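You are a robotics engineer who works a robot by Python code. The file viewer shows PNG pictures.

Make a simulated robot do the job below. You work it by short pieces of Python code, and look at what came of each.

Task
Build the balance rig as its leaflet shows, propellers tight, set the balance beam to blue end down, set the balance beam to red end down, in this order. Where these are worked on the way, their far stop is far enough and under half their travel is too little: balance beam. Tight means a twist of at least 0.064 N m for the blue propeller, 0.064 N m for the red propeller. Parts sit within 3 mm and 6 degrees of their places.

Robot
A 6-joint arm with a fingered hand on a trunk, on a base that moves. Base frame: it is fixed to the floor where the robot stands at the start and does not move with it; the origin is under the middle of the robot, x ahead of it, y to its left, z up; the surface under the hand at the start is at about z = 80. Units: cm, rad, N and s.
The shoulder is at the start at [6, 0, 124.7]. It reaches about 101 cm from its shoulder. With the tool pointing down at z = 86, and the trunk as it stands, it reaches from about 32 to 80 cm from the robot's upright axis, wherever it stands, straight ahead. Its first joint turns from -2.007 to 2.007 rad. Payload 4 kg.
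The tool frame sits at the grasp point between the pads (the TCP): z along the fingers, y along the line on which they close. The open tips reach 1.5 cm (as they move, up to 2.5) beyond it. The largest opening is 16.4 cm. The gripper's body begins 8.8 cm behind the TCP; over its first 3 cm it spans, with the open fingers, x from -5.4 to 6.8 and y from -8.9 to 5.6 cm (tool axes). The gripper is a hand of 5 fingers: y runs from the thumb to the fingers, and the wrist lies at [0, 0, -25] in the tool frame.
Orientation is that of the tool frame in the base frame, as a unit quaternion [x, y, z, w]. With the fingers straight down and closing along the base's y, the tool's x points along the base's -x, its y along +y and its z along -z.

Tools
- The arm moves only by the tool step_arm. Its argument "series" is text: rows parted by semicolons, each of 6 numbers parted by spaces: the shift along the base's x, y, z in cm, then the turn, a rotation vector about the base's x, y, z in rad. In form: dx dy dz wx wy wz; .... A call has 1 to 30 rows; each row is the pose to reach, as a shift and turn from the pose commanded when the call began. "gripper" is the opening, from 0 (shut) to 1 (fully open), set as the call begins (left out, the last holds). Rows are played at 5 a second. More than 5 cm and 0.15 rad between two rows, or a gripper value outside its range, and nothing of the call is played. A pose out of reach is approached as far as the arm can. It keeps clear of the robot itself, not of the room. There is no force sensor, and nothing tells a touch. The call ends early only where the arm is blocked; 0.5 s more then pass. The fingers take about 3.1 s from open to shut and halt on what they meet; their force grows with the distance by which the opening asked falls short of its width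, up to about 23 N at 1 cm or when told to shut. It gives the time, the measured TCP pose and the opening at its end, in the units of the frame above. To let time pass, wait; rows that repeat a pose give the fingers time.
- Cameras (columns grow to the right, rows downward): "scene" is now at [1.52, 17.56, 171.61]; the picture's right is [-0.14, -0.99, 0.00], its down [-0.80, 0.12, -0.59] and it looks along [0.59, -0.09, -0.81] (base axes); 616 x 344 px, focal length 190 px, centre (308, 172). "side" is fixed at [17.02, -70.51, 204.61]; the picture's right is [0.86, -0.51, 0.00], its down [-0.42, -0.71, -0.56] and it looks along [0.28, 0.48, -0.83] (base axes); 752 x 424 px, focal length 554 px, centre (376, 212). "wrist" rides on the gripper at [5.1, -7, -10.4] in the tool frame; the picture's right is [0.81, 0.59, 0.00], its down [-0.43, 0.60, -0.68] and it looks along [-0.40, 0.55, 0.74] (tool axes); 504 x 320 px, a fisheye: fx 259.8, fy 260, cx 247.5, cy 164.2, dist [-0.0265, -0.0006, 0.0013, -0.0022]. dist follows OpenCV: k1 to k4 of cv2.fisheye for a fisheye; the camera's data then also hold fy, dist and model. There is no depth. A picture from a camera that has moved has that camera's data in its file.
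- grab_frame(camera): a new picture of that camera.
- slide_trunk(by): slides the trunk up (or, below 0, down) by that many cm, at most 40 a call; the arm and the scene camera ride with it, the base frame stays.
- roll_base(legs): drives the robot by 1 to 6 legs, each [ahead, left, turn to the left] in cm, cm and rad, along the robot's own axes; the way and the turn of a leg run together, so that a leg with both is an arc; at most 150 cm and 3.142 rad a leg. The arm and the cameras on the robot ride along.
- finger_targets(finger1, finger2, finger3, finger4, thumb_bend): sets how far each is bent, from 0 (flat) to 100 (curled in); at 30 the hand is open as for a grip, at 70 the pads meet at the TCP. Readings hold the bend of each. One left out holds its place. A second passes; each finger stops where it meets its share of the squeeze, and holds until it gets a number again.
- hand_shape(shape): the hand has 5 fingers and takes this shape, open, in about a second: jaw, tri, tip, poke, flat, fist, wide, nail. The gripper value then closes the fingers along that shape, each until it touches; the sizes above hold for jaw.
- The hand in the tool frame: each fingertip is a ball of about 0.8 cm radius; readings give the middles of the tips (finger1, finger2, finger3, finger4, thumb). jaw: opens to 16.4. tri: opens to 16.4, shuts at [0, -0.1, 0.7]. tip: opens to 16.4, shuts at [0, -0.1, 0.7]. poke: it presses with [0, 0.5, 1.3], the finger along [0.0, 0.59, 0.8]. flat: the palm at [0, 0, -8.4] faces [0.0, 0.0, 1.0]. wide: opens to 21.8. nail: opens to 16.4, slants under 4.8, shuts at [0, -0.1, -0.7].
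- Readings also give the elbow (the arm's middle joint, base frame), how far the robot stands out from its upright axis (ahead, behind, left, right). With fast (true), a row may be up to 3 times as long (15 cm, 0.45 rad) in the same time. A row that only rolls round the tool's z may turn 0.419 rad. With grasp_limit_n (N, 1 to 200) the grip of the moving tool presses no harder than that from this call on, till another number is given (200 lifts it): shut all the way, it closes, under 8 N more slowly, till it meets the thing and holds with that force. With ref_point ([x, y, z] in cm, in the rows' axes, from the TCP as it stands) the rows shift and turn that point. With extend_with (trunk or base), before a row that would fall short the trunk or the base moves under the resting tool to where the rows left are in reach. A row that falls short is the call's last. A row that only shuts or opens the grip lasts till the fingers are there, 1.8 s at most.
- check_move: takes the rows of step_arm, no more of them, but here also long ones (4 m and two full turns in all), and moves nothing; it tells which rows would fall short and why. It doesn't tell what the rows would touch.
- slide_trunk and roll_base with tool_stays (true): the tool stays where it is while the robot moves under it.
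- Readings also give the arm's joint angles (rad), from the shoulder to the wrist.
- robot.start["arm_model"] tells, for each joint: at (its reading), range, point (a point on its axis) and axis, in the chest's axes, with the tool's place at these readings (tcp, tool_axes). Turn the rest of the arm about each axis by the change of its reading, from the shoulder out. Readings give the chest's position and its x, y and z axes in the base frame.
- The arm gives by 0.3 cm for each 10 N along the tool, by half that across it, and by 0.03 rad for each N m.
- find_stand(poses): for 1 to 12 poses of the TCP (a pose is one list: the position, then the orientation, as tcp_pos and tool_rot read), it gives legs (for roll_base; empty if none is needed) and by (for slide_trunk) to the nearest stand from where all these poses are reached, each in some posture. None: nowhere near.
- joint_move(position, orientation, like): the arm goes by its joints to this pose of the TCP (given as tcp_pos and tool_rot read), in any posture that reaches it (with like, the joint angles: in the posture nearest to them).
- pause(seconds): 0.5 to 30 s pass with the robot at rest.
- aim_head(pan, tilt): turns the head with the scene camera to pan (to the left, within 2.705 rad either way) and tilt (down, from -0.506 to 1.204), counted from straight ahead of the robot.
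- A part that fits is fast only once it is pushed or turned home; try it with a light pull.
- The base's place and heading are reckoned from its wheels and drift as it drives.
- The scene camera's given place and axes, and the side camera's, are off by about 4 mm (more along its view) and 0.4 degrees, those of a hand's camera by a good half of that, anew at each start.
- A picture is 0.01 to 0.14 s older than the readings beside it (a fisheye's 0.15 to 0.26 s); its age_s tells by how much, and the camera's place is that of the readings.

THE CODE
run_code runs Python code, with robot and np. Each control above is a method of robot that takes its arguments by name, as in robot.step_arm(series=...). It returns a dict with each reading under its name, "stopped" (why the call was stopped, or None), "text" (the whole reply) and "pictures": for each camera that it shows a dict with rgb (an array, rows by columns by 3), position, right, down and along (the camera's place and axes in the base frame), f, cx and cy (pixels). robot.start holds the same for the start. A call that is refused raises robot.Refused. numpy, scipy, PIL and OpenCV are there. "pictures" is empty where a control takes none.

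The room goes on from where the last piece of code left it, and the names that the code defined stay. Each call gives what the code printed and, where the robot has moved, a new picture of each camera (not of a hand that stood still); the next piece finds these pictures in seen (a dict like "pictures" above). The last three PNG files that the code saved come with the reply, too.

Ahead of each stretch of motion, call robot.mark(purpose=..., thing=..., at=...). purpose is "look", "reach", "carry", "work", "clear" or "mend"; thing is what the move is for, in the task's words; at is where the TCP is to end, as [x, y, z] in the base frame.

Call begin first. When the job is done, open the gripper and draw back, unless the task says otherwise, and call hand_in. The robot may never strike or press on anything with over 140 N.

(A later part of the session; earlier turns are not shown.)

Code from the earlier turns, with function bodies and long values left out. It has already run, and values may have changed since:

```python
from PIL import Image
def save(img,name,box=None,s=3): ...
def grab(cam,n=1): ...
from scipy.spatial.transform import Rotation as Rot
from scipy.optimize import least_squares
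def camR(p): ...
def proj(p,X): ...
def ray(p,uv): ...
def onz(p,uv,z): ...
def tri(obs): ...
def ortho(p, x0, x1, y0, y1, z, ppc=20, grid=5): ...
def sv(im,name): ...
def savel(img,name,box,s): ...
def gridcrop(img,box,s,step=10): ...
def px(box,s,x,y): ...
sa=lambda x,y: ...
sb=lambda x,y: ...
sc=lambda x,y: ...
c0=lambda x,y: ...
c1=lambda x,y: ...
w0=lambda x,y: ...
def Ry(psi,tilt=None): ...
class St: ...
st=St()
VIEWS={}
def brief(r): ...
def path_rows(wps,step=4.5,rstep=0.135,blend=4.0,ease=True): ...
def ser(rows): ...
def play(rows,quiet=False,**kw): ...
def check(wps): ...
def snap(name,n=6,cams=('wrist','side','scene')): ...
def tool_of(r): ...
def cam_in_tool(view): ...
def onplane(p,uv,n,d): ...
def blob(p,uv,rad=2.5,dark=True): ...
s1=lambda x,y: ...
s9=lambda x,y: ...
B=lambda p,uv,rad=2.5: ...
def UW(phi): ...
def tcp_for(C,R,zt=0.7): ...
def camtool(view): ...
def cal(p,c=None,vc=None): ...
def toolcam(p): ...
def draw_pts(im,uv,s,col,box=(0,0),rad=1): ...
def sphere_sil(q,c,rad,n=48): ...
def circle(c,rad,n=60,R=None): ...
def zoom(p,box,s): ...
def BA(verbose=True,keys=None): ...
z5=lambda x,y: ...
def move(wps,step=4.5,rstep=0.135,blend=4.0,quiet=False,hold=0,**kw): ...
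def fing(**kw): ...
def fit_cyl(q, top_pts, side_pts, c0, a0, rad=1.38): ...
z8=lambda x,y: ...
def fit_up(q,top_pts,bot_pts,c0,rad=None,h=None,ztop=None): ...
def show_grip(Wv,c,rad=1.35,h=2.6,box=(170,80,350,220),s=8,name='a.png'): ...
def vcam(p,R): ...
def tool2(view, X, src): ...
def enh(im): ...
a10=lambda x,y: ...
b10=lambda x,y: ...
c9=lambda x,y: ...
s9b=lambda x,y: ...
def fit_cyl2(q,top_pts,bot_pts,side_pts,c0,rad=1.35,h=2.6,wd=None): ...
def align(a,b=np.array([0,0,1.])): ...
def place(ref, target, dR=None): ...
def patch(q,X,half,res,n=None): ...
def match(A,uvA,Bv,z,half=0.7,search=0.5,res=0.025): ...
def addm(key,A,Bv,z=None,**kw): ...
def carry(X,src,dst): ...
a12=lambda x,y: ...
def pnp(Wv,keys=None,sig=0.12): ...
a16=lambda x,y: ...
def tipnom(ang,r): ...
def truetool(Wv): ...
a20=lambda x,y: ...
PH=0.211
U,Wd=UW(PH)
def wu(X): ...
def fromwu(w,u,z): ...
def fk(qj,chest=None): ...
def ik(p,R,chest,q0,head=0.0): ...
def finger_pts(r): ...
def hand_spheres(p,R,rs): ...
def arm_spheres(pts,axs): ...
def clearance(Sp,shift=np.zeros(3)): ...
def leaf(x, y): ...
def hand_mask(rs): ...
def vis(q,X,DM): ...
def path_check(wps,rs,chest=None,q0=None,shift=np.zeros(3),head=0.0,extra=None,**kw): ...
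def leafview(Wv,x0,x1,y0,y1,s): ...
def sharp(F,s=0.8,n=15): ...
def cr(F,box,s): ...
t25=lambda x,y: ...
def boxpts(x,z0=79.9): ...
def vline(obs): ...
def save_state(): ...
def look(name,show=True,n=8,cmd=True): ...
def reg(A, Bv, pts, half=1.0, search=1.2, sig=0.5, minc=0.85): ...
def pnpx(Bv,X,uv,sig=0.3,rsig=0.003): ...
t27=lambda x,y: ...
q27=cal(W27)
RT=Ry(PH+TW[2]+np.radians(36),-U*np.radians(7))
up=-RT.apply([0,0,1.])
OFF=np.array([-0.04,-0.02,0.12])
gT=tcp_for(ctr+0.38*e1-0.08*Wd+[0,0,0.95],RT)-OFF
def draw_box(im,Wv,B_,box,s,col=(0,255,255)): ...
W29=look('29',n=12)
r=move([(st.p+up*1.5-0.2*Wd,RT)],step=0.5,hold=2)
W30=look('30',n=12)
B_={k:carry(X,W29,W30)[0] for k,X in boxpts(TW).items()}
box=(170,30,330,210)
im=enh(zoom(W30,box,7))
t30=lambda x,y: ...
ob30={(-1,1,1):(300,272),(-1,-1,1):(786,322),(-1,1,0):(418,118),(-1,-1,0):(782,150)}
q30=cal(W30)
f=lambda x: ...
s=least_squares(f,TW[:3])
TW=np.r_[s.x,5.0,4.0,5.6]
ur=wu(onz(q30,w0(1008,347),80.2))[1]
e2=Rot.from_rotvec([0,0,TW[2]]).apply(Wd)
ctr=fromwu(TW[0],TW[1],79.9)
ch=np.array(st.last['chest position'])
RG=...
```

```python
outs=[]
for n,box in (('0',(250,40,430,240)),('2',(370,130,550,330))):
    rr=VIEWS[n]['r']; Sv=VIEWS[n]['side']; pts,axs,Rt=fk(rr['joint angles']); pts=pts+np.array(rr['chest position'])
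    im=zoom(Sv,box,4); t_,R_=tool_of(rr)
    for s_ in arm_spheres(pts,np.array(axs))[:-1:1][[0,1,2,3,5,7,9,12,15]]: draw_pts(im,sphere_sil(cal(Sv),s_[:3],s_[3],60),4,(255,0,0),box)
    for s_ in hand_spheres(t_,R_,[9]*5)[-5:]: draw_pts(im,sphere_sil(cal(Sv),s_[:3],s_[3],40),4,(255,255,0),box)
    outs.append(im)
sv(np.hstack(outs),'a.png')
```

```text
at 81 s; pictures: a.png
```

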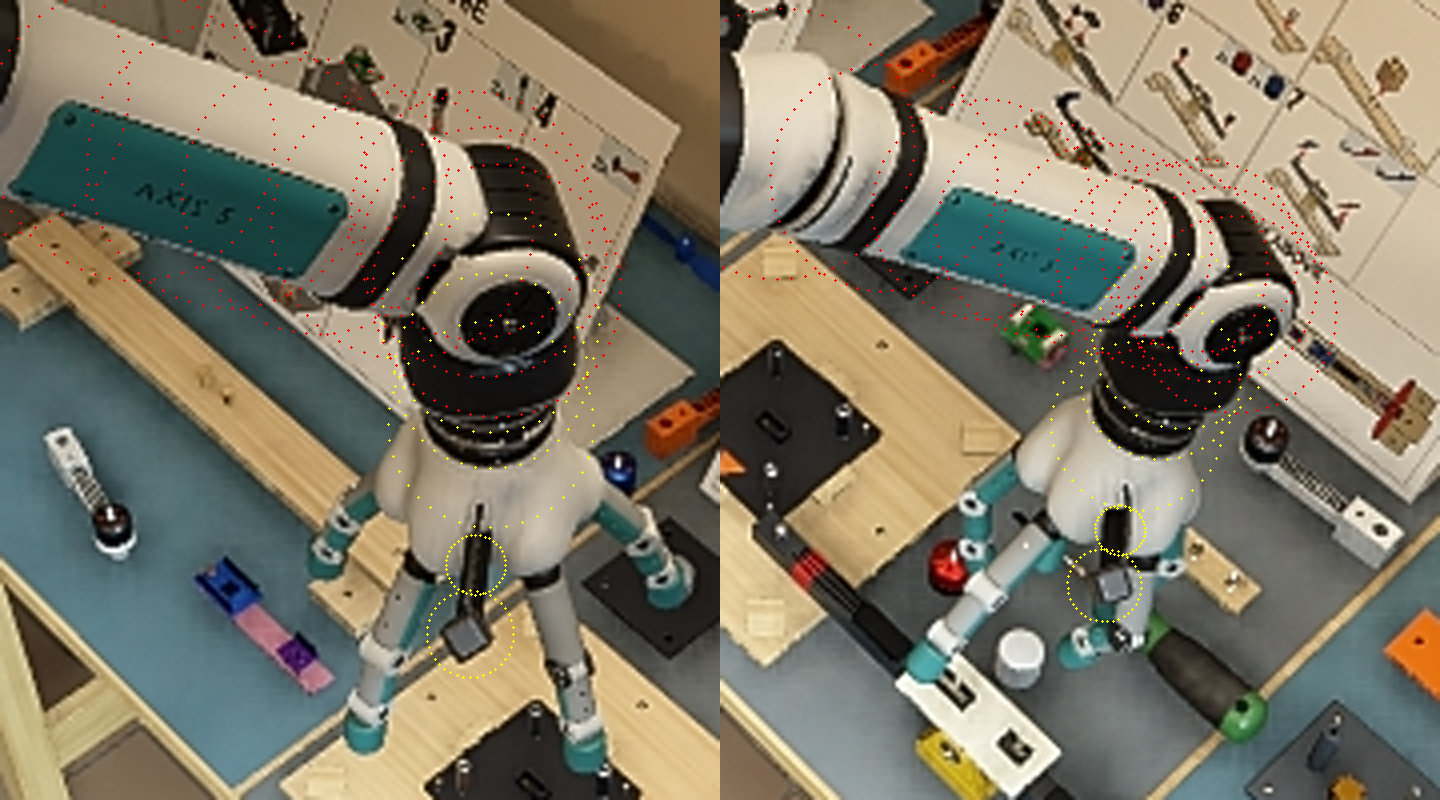

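```python
def arm_spheres(pts,axs):
    L=[[*(pts[5]+axs[5]*k),4.1] for k in(-1.8,0,1.8)]
    for d in np.arange(4,36,2.0): L.append([*(pts[5]-axs[4]*d),4.3 if d<25 else 5.5])
    L.append([*pts[3],8]); return np.array(L)
def bend(r_): return float(np.interp(-r_,[-9,-7.54,-5.87,-3.5,-3.05,-2.58,-1.85,-0.82],[30,37,45,57,59,61,65,70]))
RG=Ry(PH+np.radians(18)); gG=tcp_for(fromwu(92.0,33.6,82.0),RG)-OFF
robot.mark(purpose="mend",thing="tower",at=list(np.round(gG,1)))
wps=[(st.p+[0,0,0.8],st.R),(gG+[0,0,7.3],RG)]
path_check(wps,[1]*5,step=2,blend=0.5); print(clearance(hand_spheres(gG+[0,0,7.3],RG,[3.5,3.5,4.8,7.1,4.8])))
r=move(wps,step=2,blend=0.5,quiet=True)
fing(finger1=bend(3.55),finger2=bend(3.55),finger3=bend(4.8),finger4=bend(7.1),thumb_bend=bend(4.8))
r=move([(gG+[0,0,5.5],RG)],step=1.2,hold=2)
W31=look('31',n=12); W31['position']=W31['position']+OFF
box=(120,0,380,220); im=enh(zoom(W31,box,5)); draw_box(im,W31,boxpts(TW),box,5); sv(im,'a.png')
print(wu(st.p+OFF+st.R.apply(r['fingertips'])))
```

```text
7 rows; ik ok True hand {'wall': 1.3, 'table': 7.8, 'quad': 3.0, 'rig': 30.5} arm {'wall': 3.6, 'table': 30.1, 'quad': 5.7, 'rig': 36.5} 
  q end [-0.63  1.07  0.    1.22  0.    0.86 -1.47] qmin [-0.63  1.07  0.    1.2  -0.07  0.75 -2.01] qmax [-0.63  1.08  0.    1.22  0.    0.86 -1.47]
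{'wall': 0.1, 'table': 8.4, 'quad': 3.0, 'rig': 30.8}
t 84.1 tcp [82.66, 52.14, 89.97] rot [-0.263, 0.965, 0.0, -0.003] open 1.06 stopped None
  err [-0.3  -0.    0.09] rot err(mrad) [-1.56  5.79  6.99] joints [-0.632, 1.049, 0.0, 1.241, 0.003, 0.853, -1.475]
  bend [64.0, 61.0, 64.0, 60.0, 61.0] tips [[1.33, -0.41, 1.19], [1.39, 1.91, 0.87], [-1.18, 1.63, 0.6], [-2.15, -0.58, 1.41], [0.0, -2.48, 0.6]]
t 85.4 tcp [82.6, 52.16, 88.26] rot [-0.263, 0.965, 0.0, -0.003] open 3.38 stopped None
  err [-0.36  0.02  0.18] rot err(mrad) [-1.56  5.79  6.99] joints [-0.632, 1.086, 0.0, 1.222, 0.003, 0.834, -1.477]
  bend [58.0, 56.0, 56.0, 54.0, 50.0] tips [[2.78, -0.72, 1.46], [2.11, 2.87, 0.53], [-2.21, 3.05, 0.61], [-3.38, -1.08, 1.45], [-0.04, -4.9, 0.69]]
camtool err [-0.3   0.04  0.15] [-0.77  5.34  7.16]
[[89.58 32.06 86.74]
 [89.11 35.68 87.67]
 [93.16 37.18 87.59]
 [95.55 33.62 86.75]
 [93.55 28.95 87.51]]
at 85 s; pictures: scene, wrist, side, w.png, a.png
```

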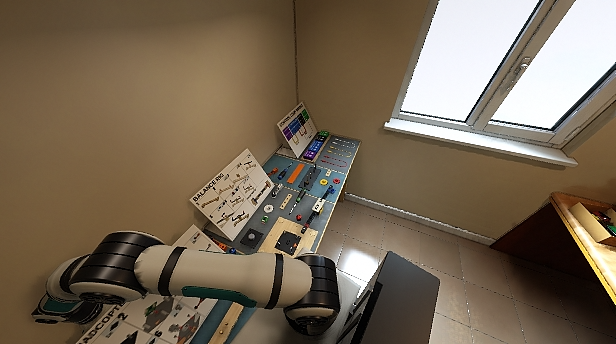

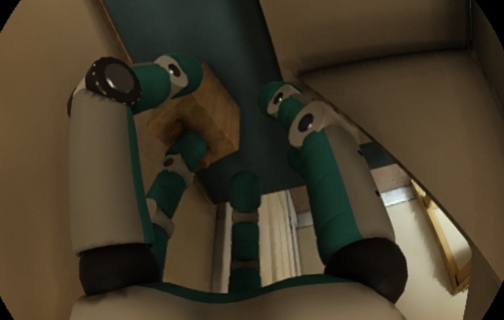

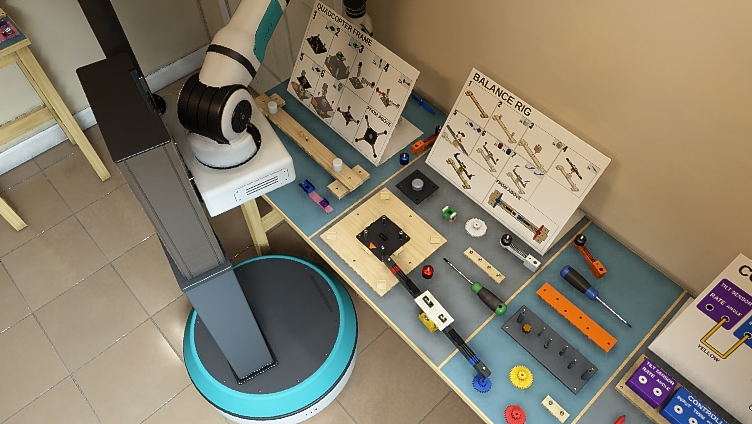

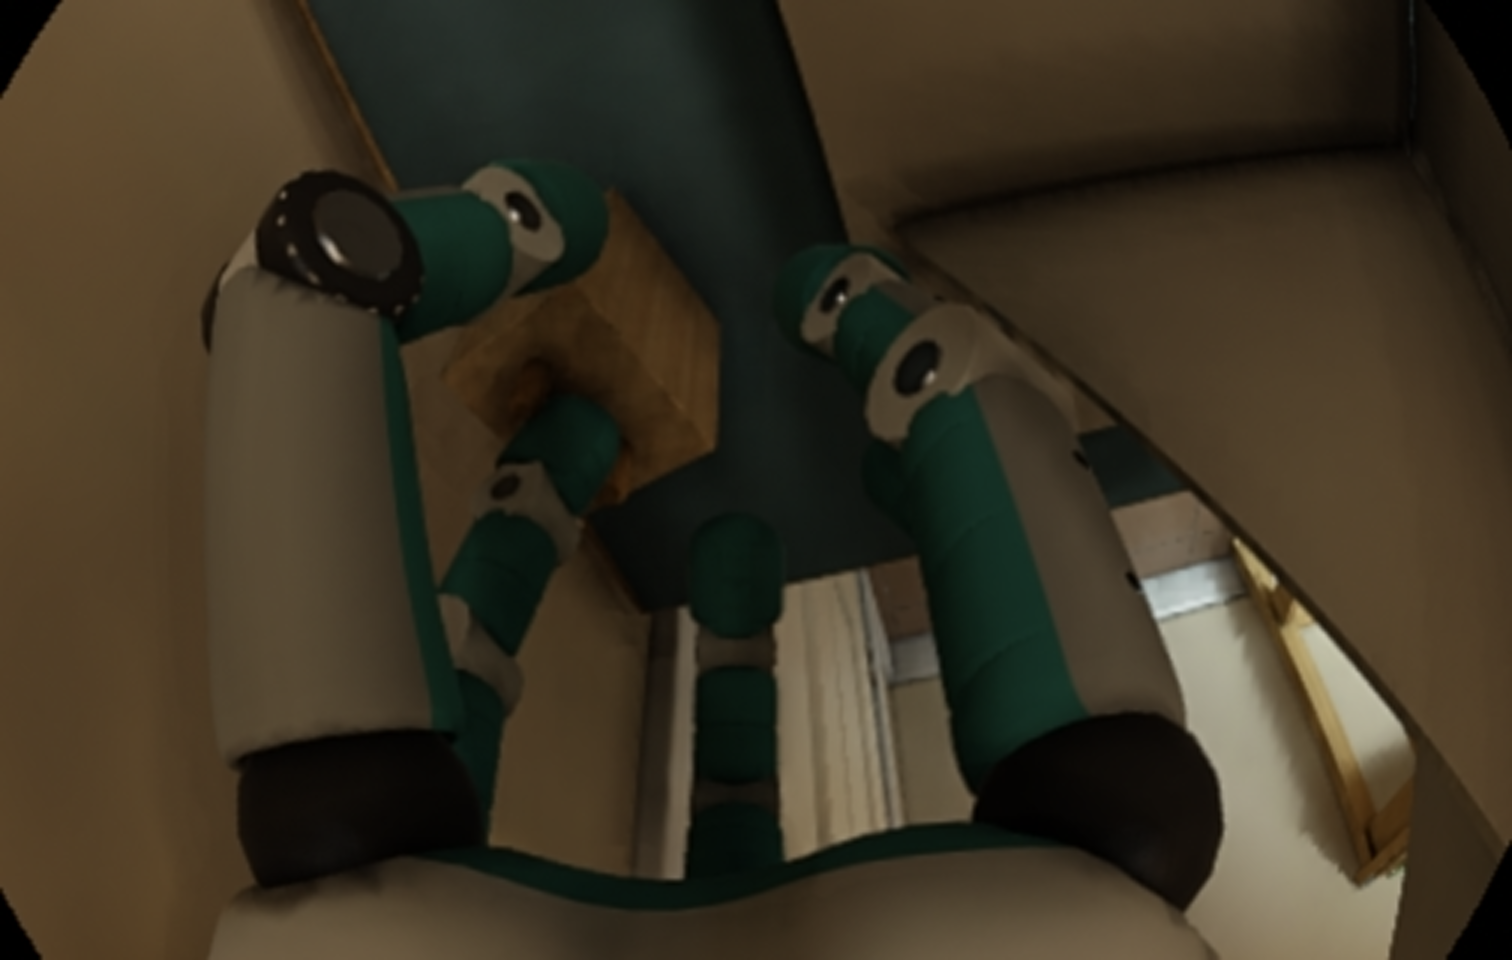

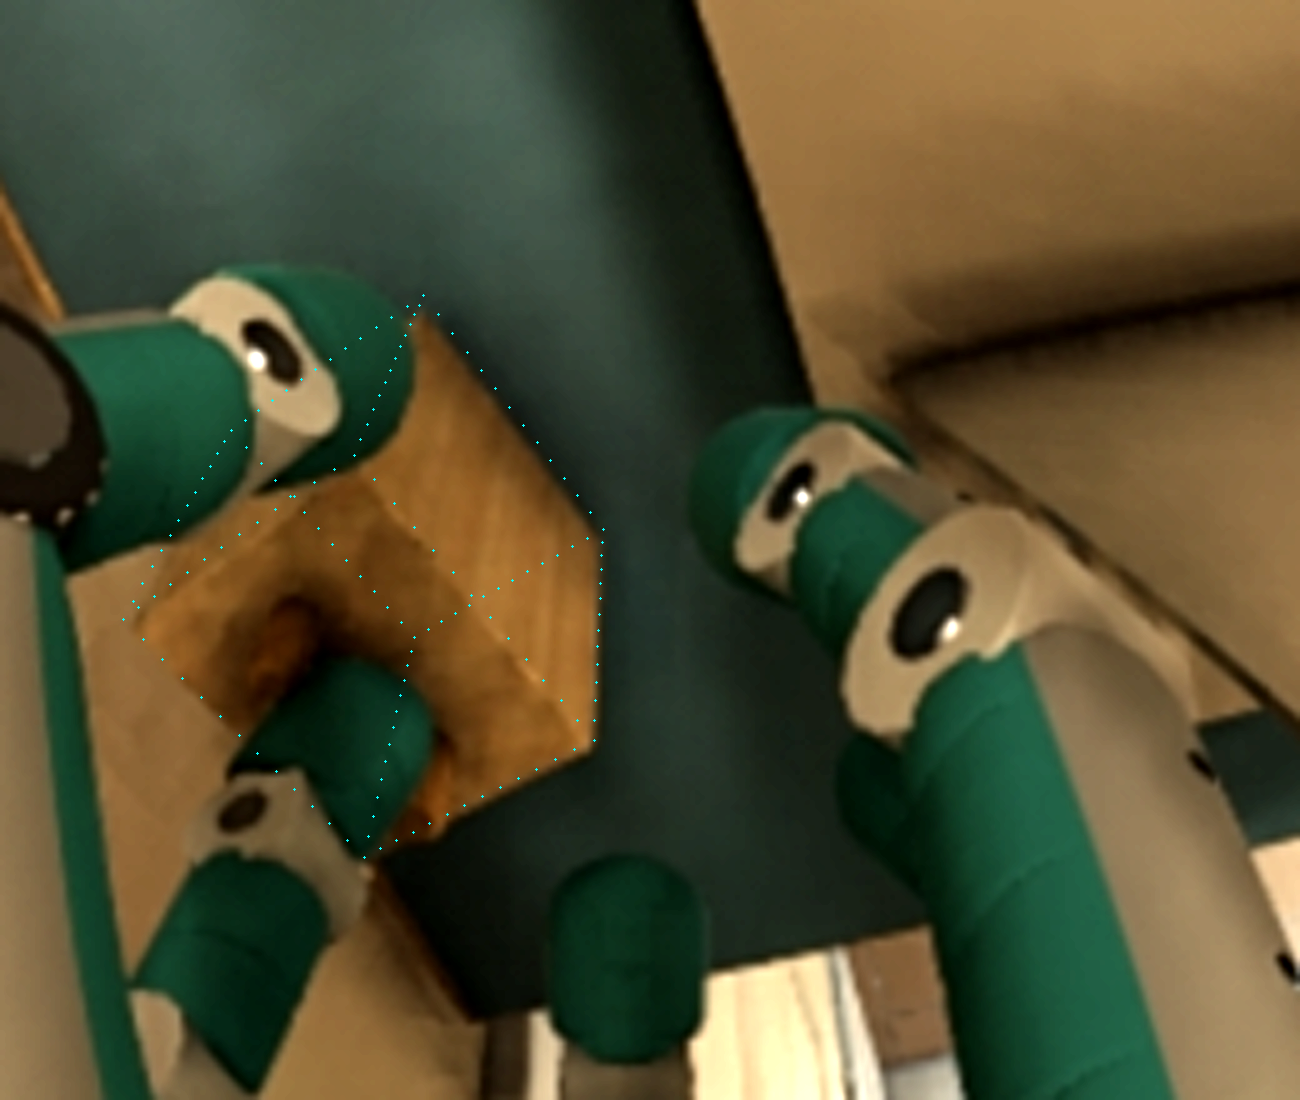

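```python
r=robot.pause(seconds=0.5); st.last=r; brief(r)
```

```text
t 85.9 tcp [82.6, 52.17, 88.26] rot [-0.263, 0.965, 0.0, -0.003] open 3.55 stopped None
  err [-0.36  0.03  0.18] rot err(mrad) [-1.56  5.79  6.99] joints [-0.632, 1.086, 0.0, 1.222, 0.003, 0.834, -1.477]
  bend [55.0, 56.0, 52.0, 51.0, 50.0] tips [[3.21, -1.14, 1.25], [2.09, 3.02, 0.55], [-2.71, 3.71, 0.67], [-3.88, -1.32, 1.5], [-0.04, -4.9, 0.69]]
at 86 s; pictures: scene, wrist, side
```

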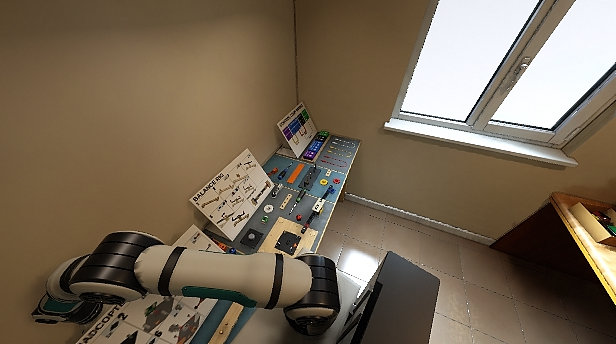

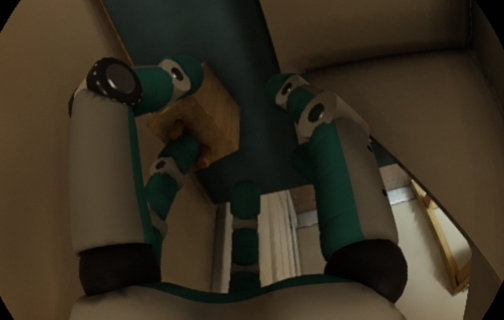

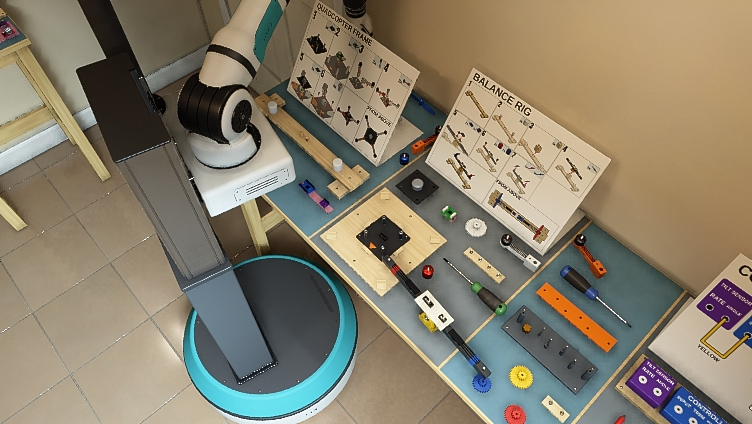

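```python
r=fing(finger4=bend(7.1))
for i in range(3):
    if np.hypot(*r['fingertips'][3][:2])>6.8: break
    r=robot.pause(seconds=0.7); st.last=r; brief(r)
print(wu(st.p+OFF+st.R.apply(r['fingertips'])))
W32=look('32',False,n=12); W32['position']=W32['position']+OFF
box=(80,0,380,240); im=enh(zoom(W32,box,4)); draw_box(im,W32,boxpts(TW),box,4); sv(im,'a.png')
```

```text
t 87.2 tcp [82.6, 52.17, 88.26] rot [-0.263, 0.965, 0.0, -0.003] open 3.8 stopped None
  err [-0.36  0.03  0.18] rot err(mrad) [-1.56  5.79  6.99] joints [-0.632, 1.086, 0.0, 1.222, 0.003, 0.834, -1.477]
  bend [53.0, 56.0, 50.0, 46.0, 50.0] tips [[3.88, -1.22, 0.88], [2.09, 3.02, 0.55], [-2.89, 3.95, 0.66], [-5.19, -1.67, 1.15], [-0.04, -4.9, 0.69]]
t 87.9 tcp [82.6, 52.17, 88.26] rot [-0.263, 0.965, 0.0, -0.003] open 3.62 stopped None
  err [-0.36  0.03  0.18] rot err(mrad) [-1.56  5.79  6.99] joints [-0.632, 1.086, 0.0, 1.222, 0.003, 0.834, -1.477]
  bend [56.0, 56.0, 50.0, 42.0, 50.0] tips [[3.48, -1.11, 0.71], [2.09, 3.02, 0.55], [-2.89, 3.95, 0.66], [-6.21, -2.02, 0.75], [-0.04, -4.9, 0.69]]
t 88.6 tcp [82.6, 52.17, 88.26] rot [-0.263, 0.965, 0.0, -0.003] open 3.65 stopped None
  err [-0.36  0.03  0.18] rot err(mrad) [-1.56  5.79  6.99] joints [-0.632, 1.086, 0.0, 1.222, 0.003, 0.834, -1.477]
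  bend [56.0, 56.0, 50.0, 39.0, 50.0] tips [[3.48, -1.11, 0.71], [2.09, 3.02, 0.55], [-2.89, 3.95, 0.66], [-6.92, -2.17, 0.72], [-0.04, -4.9, 0.69]]
[[89.03 31.47 87.49]
 [89.08 35.83 87.65]
 [93.53 38.25 87.54]
 [99.25 33.67 87.48]
 [93.55 28.95 87.51]]
camtool err [-0.3   0.04  0.16] [-0.78  5.26  7.29]
at 89 s; pictures: scene, wrist, side, a.png
```

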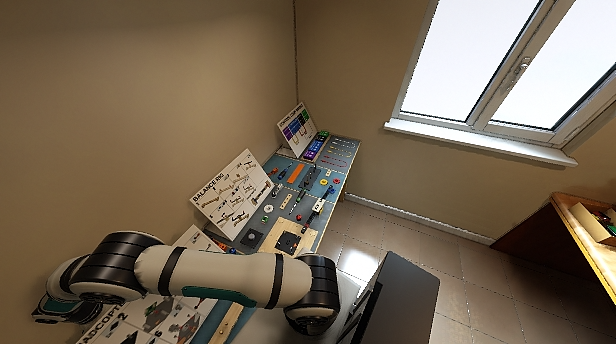

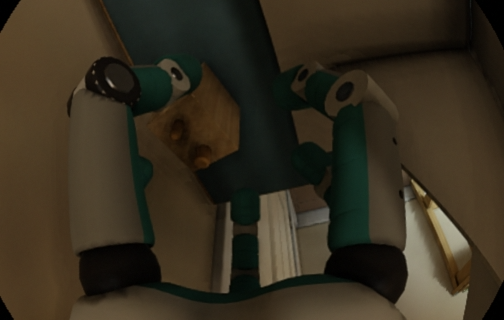

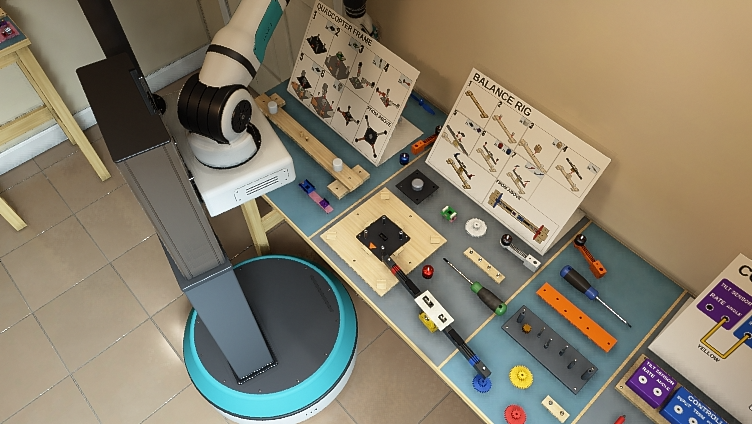

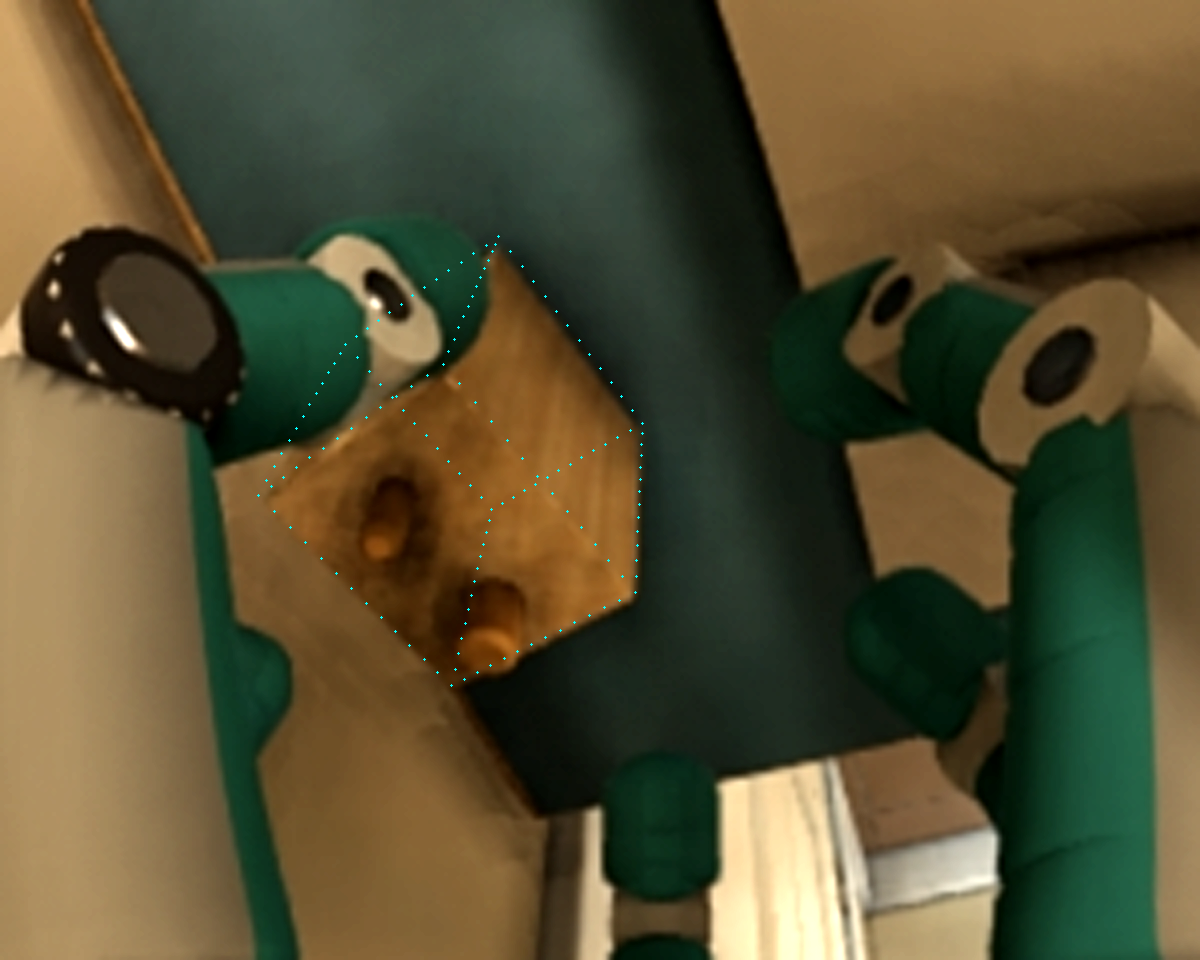

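```python
r=move([(gG,RG)],step=1.3,hold=0)
if abs(r['tcp_pos'][2]-st.p[2]-0.15)<0.25:
    robot.mark(purpose="reach",thing="tower",at=list(np.round(gG,1)))
    r=fing(finger4=bend(4.6))
W33=look('33',False,n=8); W33['position']=W33['position']+OFF
box=(80,0,380,240); im=enh(zoom(W33,box,4)); draw_box(im,W33,boxpts(TW),box,4); sv(im,'a.png')
```

```text
t 90.4 tcp [82.53, 52.26, 82.58] rot [-0.263, 0.965, 0.0, -0.003] open 3.65 stopped None
  err [-0.43  0.12  0.  ] rot err(mrad) [-1.56  5.79  6.99] joints [-0.634, 1.203, 0.0, 1.157, 0.003, 0.784, -1.475]
  bend [56.0, 56.0, 50.0, 39.0, 50.0] tips [[3.48, -1.11, 0.71], [2.09, 3.02, 0.55], [-2.89, 3.95, 0.66], [-6.92, -2.17, 0.72], [-0.04, -4.9, 0.69]]
t 91.4 tcp [82.62, 52.11, 82.62] rot [-0.263, 0.965, 0.0, -0.003] open 3.65 stopped None
  err [-0.34 -0.03  0.04] rot err(mrad) [-1.56  5.79  6.99] joints [-0.632, 1.201, 0.0, 1.161, 0.003, 0.782, -1.475]
  bend [56.0, 56.0, 50.0, 50.0, 50.0] tips [[3.48, -1.11, 0.71], [2.09, 3.02, 0.55], [-2.89, 3.95, 0.66], [-4.68, -1.56, 0.72], [-0.04, -4.9, 0.69]]
camtool err [-0.23 -0.12  0.1 ] [-1.49  5.75  6.82]
at 92 s; pictures: scene, wrist, side, a.png
```

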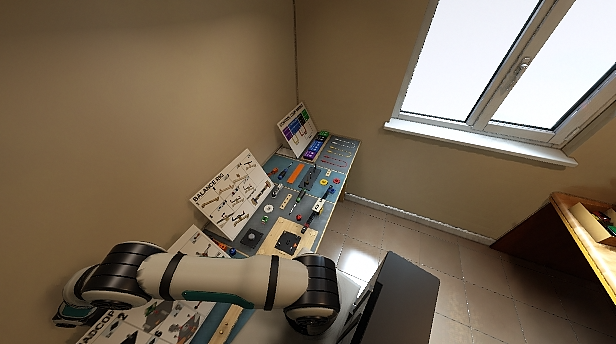

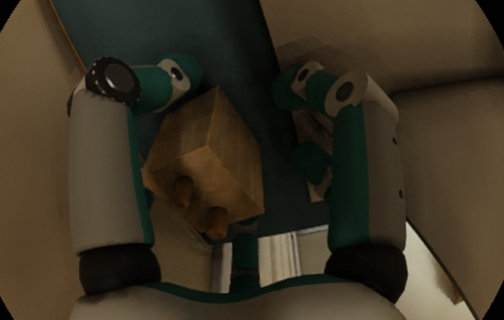

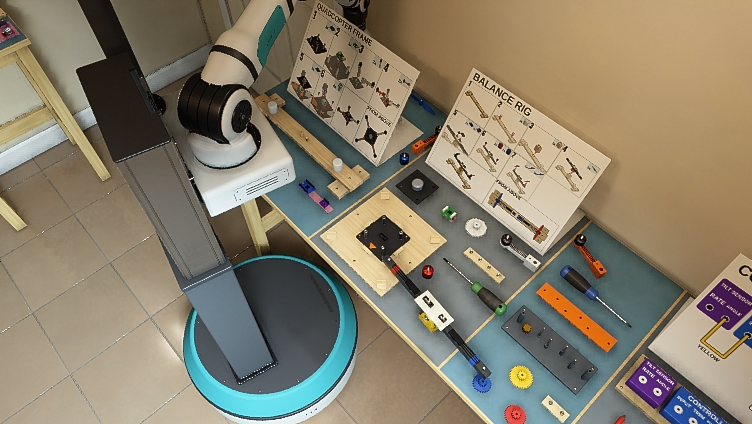

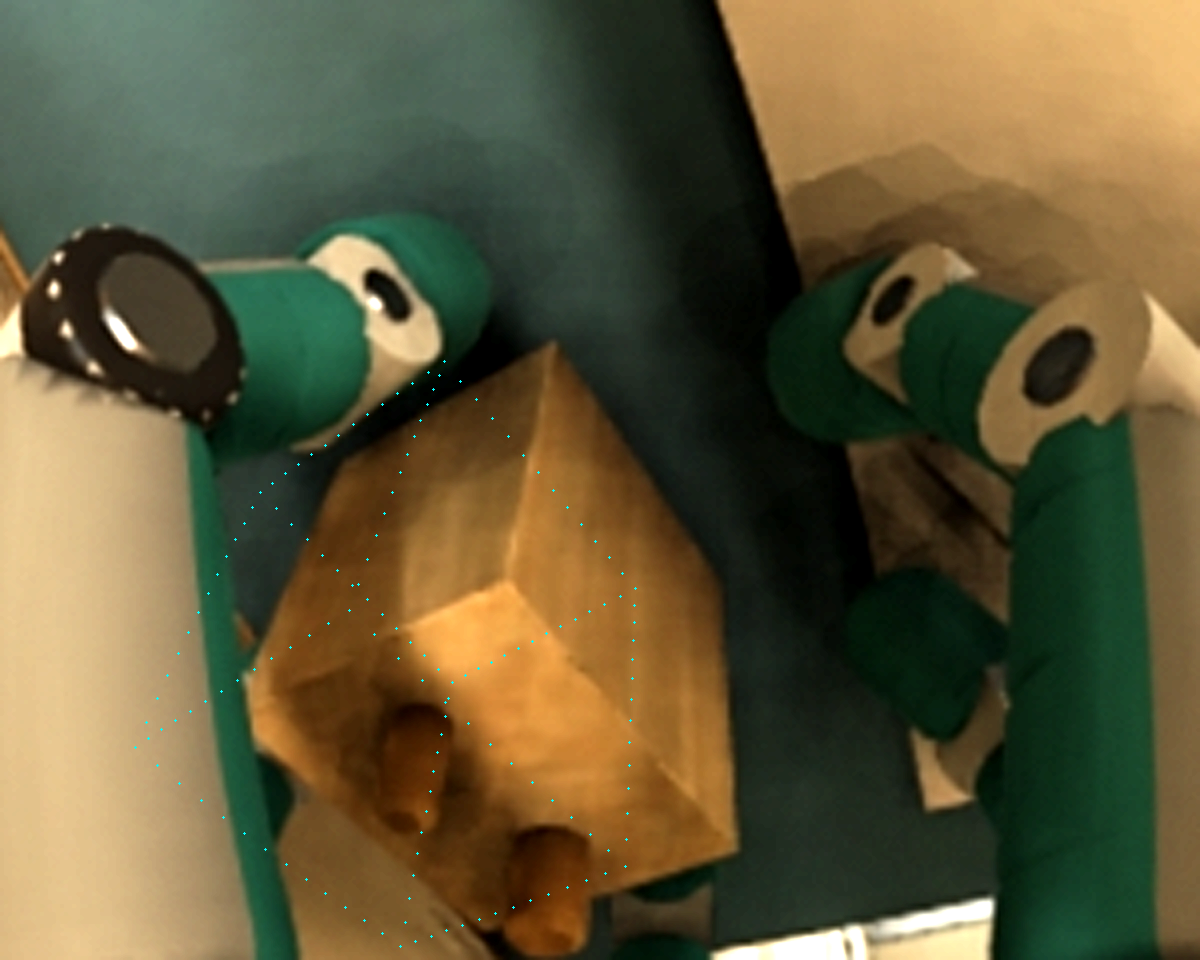

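```python
import inspect
W34=look('34')
save(VIEWS['34']['scene']['rgb'],'s.png',None,2) if 'scene' in VIEWS['34'] else None
save(VIEWS['34']['side']['rgb'],'d.png',None,2) if 'side' in VIEWS['34'] else None
```

```text
camtool err [-0.23 -0.12  0.1 ] [-1.49  5.75  6.82]
at 92 s; pictures: w.png, s.png, d.png
```

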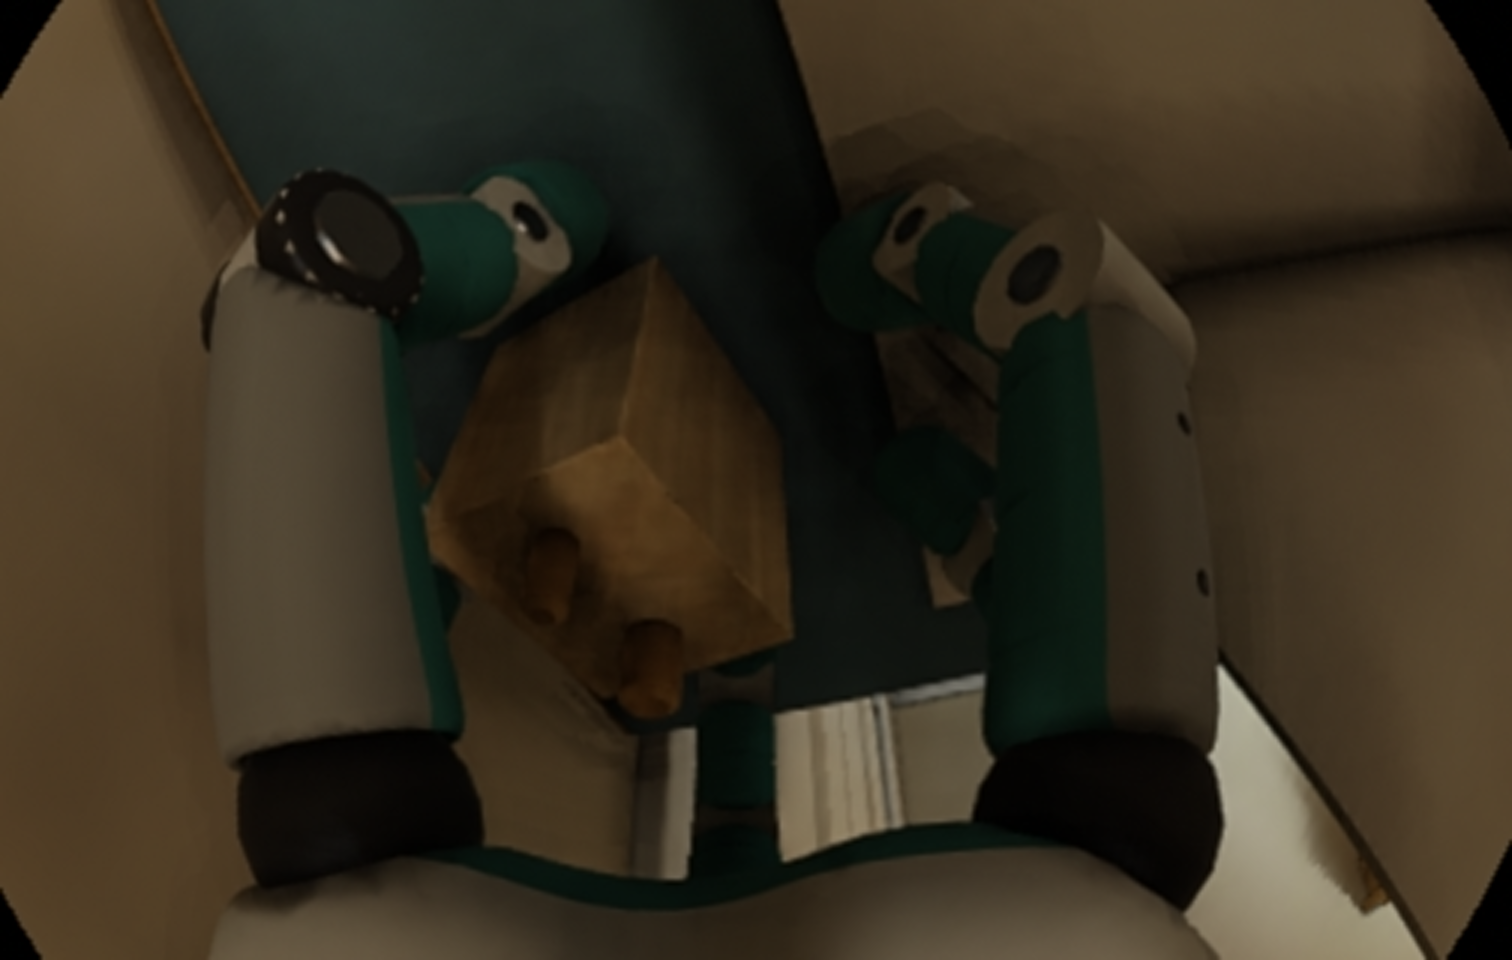

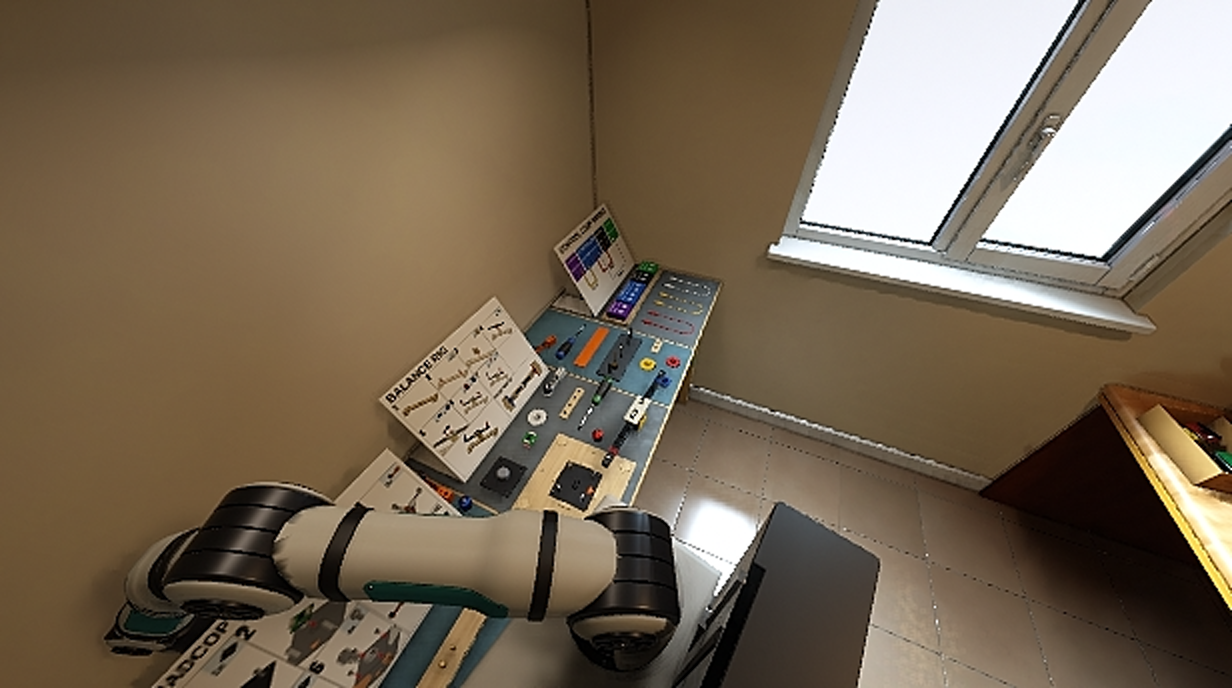

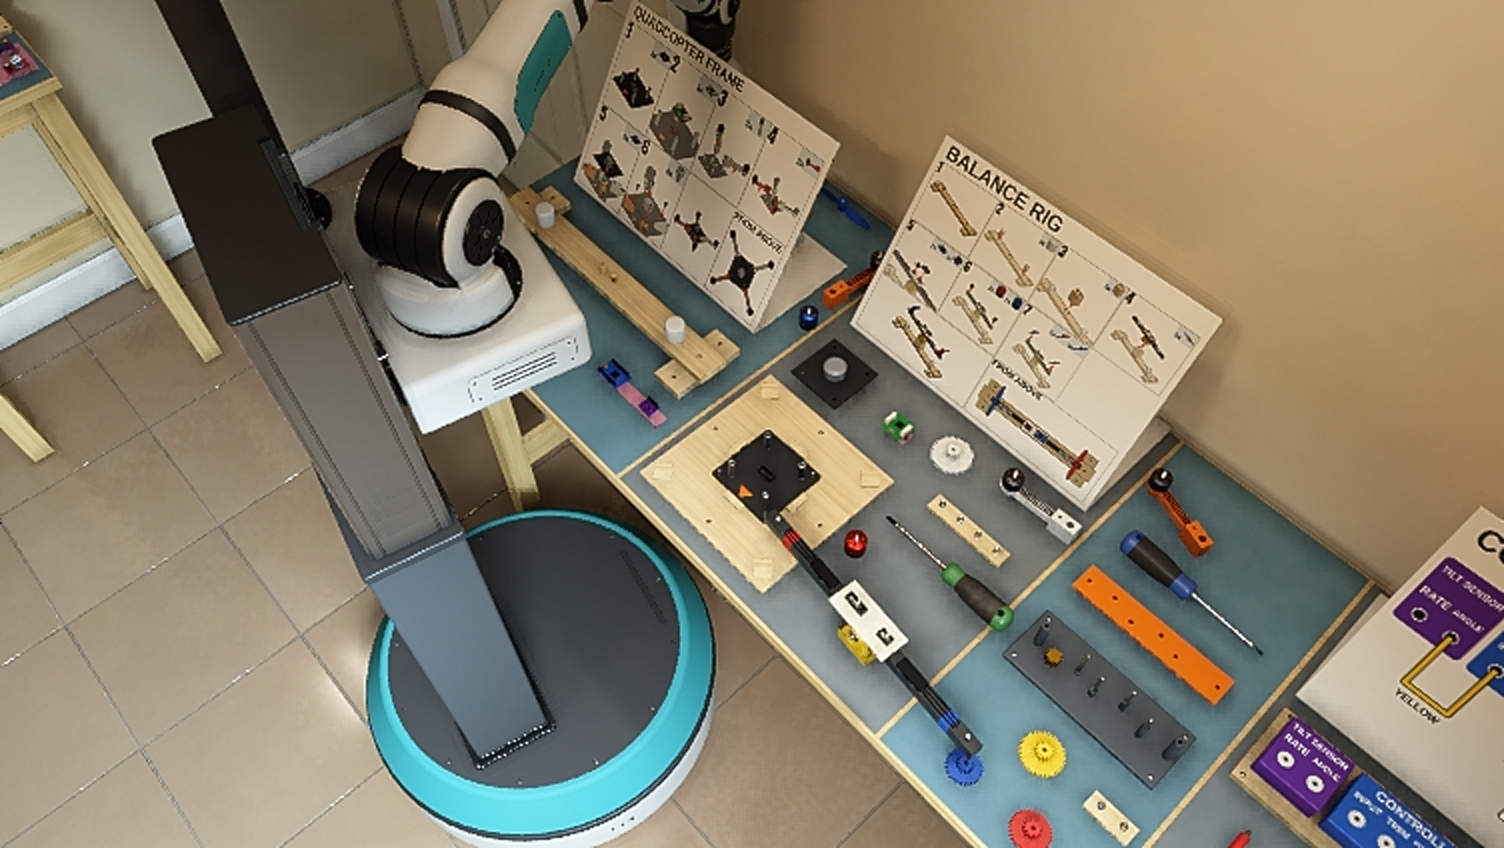

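```python
robot.mark(purpose='reach',thing='tower',at=[float(x) for x in st.p])
r=fing(finger4=60)
W35=look('35')
```

```text
t 92.9 tcp [82.62, 52.11, 82.62] rot [-0.263, 0.965, 0.0, -0.003] open 3.65 stopped None
  err [-0.34 -0.03  0.04] rot err(mrad) [-1.56  5.79  6.99] joints [-0.632, 1.201, 0.0, 1.161, 0.003, 0.782, -1.475]
  bend [56.0, 56.0, 50.0, 58.0, 50.0] tips [[3.48, -1.11, 0.71], [2.09, 3.02, 0.55], [-2.89, 3.95, 0.66], [-3.07, -0.99, 0.74], [-0.04, -4.9, 0.69]]
camtool err [-0.23 -0.12  0.1 ] [-1.49  5.75  6.82]
at 93 s; pictures: scene, wrist, side, w.png
```

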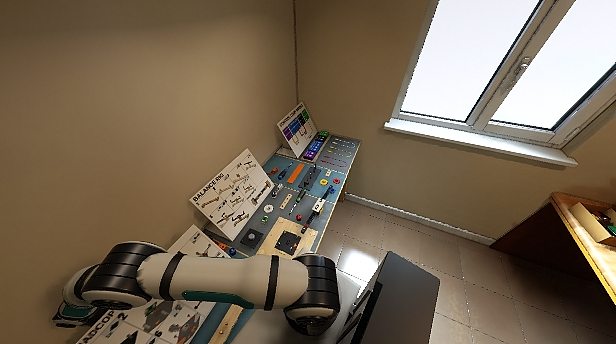

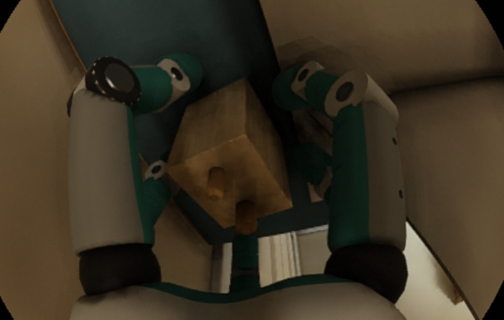

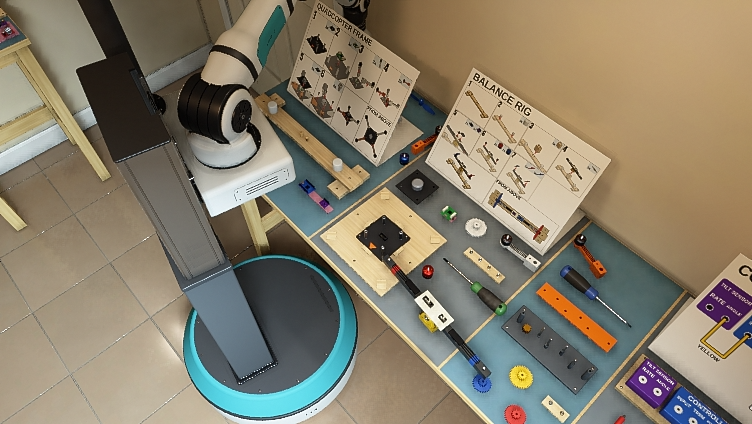

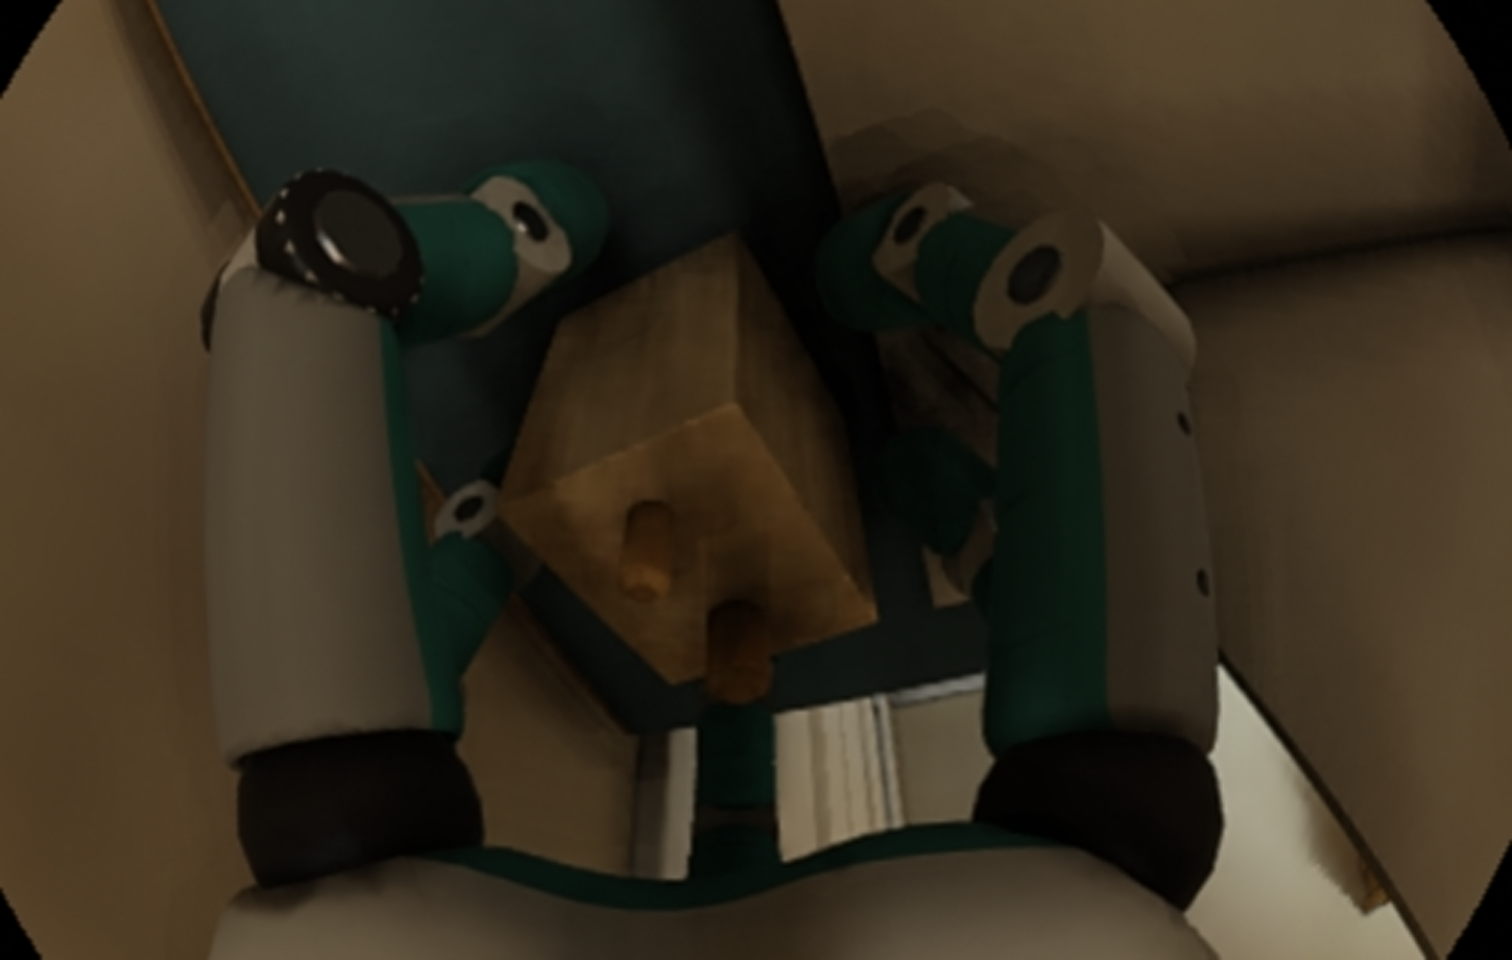

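```python
def fit_tower(Wv,ob,x0,free=(0,1,2),tool=None):
    # pose in the tool frame of the camera (toolcam)
    q=cal(toolcam(Wv),vc=np.zeros(6))
    return q
im=enh(W35['rgb']) if False else W35['rgb']
box=(140,50,340,250); s=6
g_=(255*(W35['rgb']/255.)**0.6).astype(np.uint8)
sv(gridcrop(g_,box,s),'a.png') if False else Image.fromarray(gridcrop(g_,box,s)).save('a.png')
```

```text
at 93 s; pictures: a.png
```

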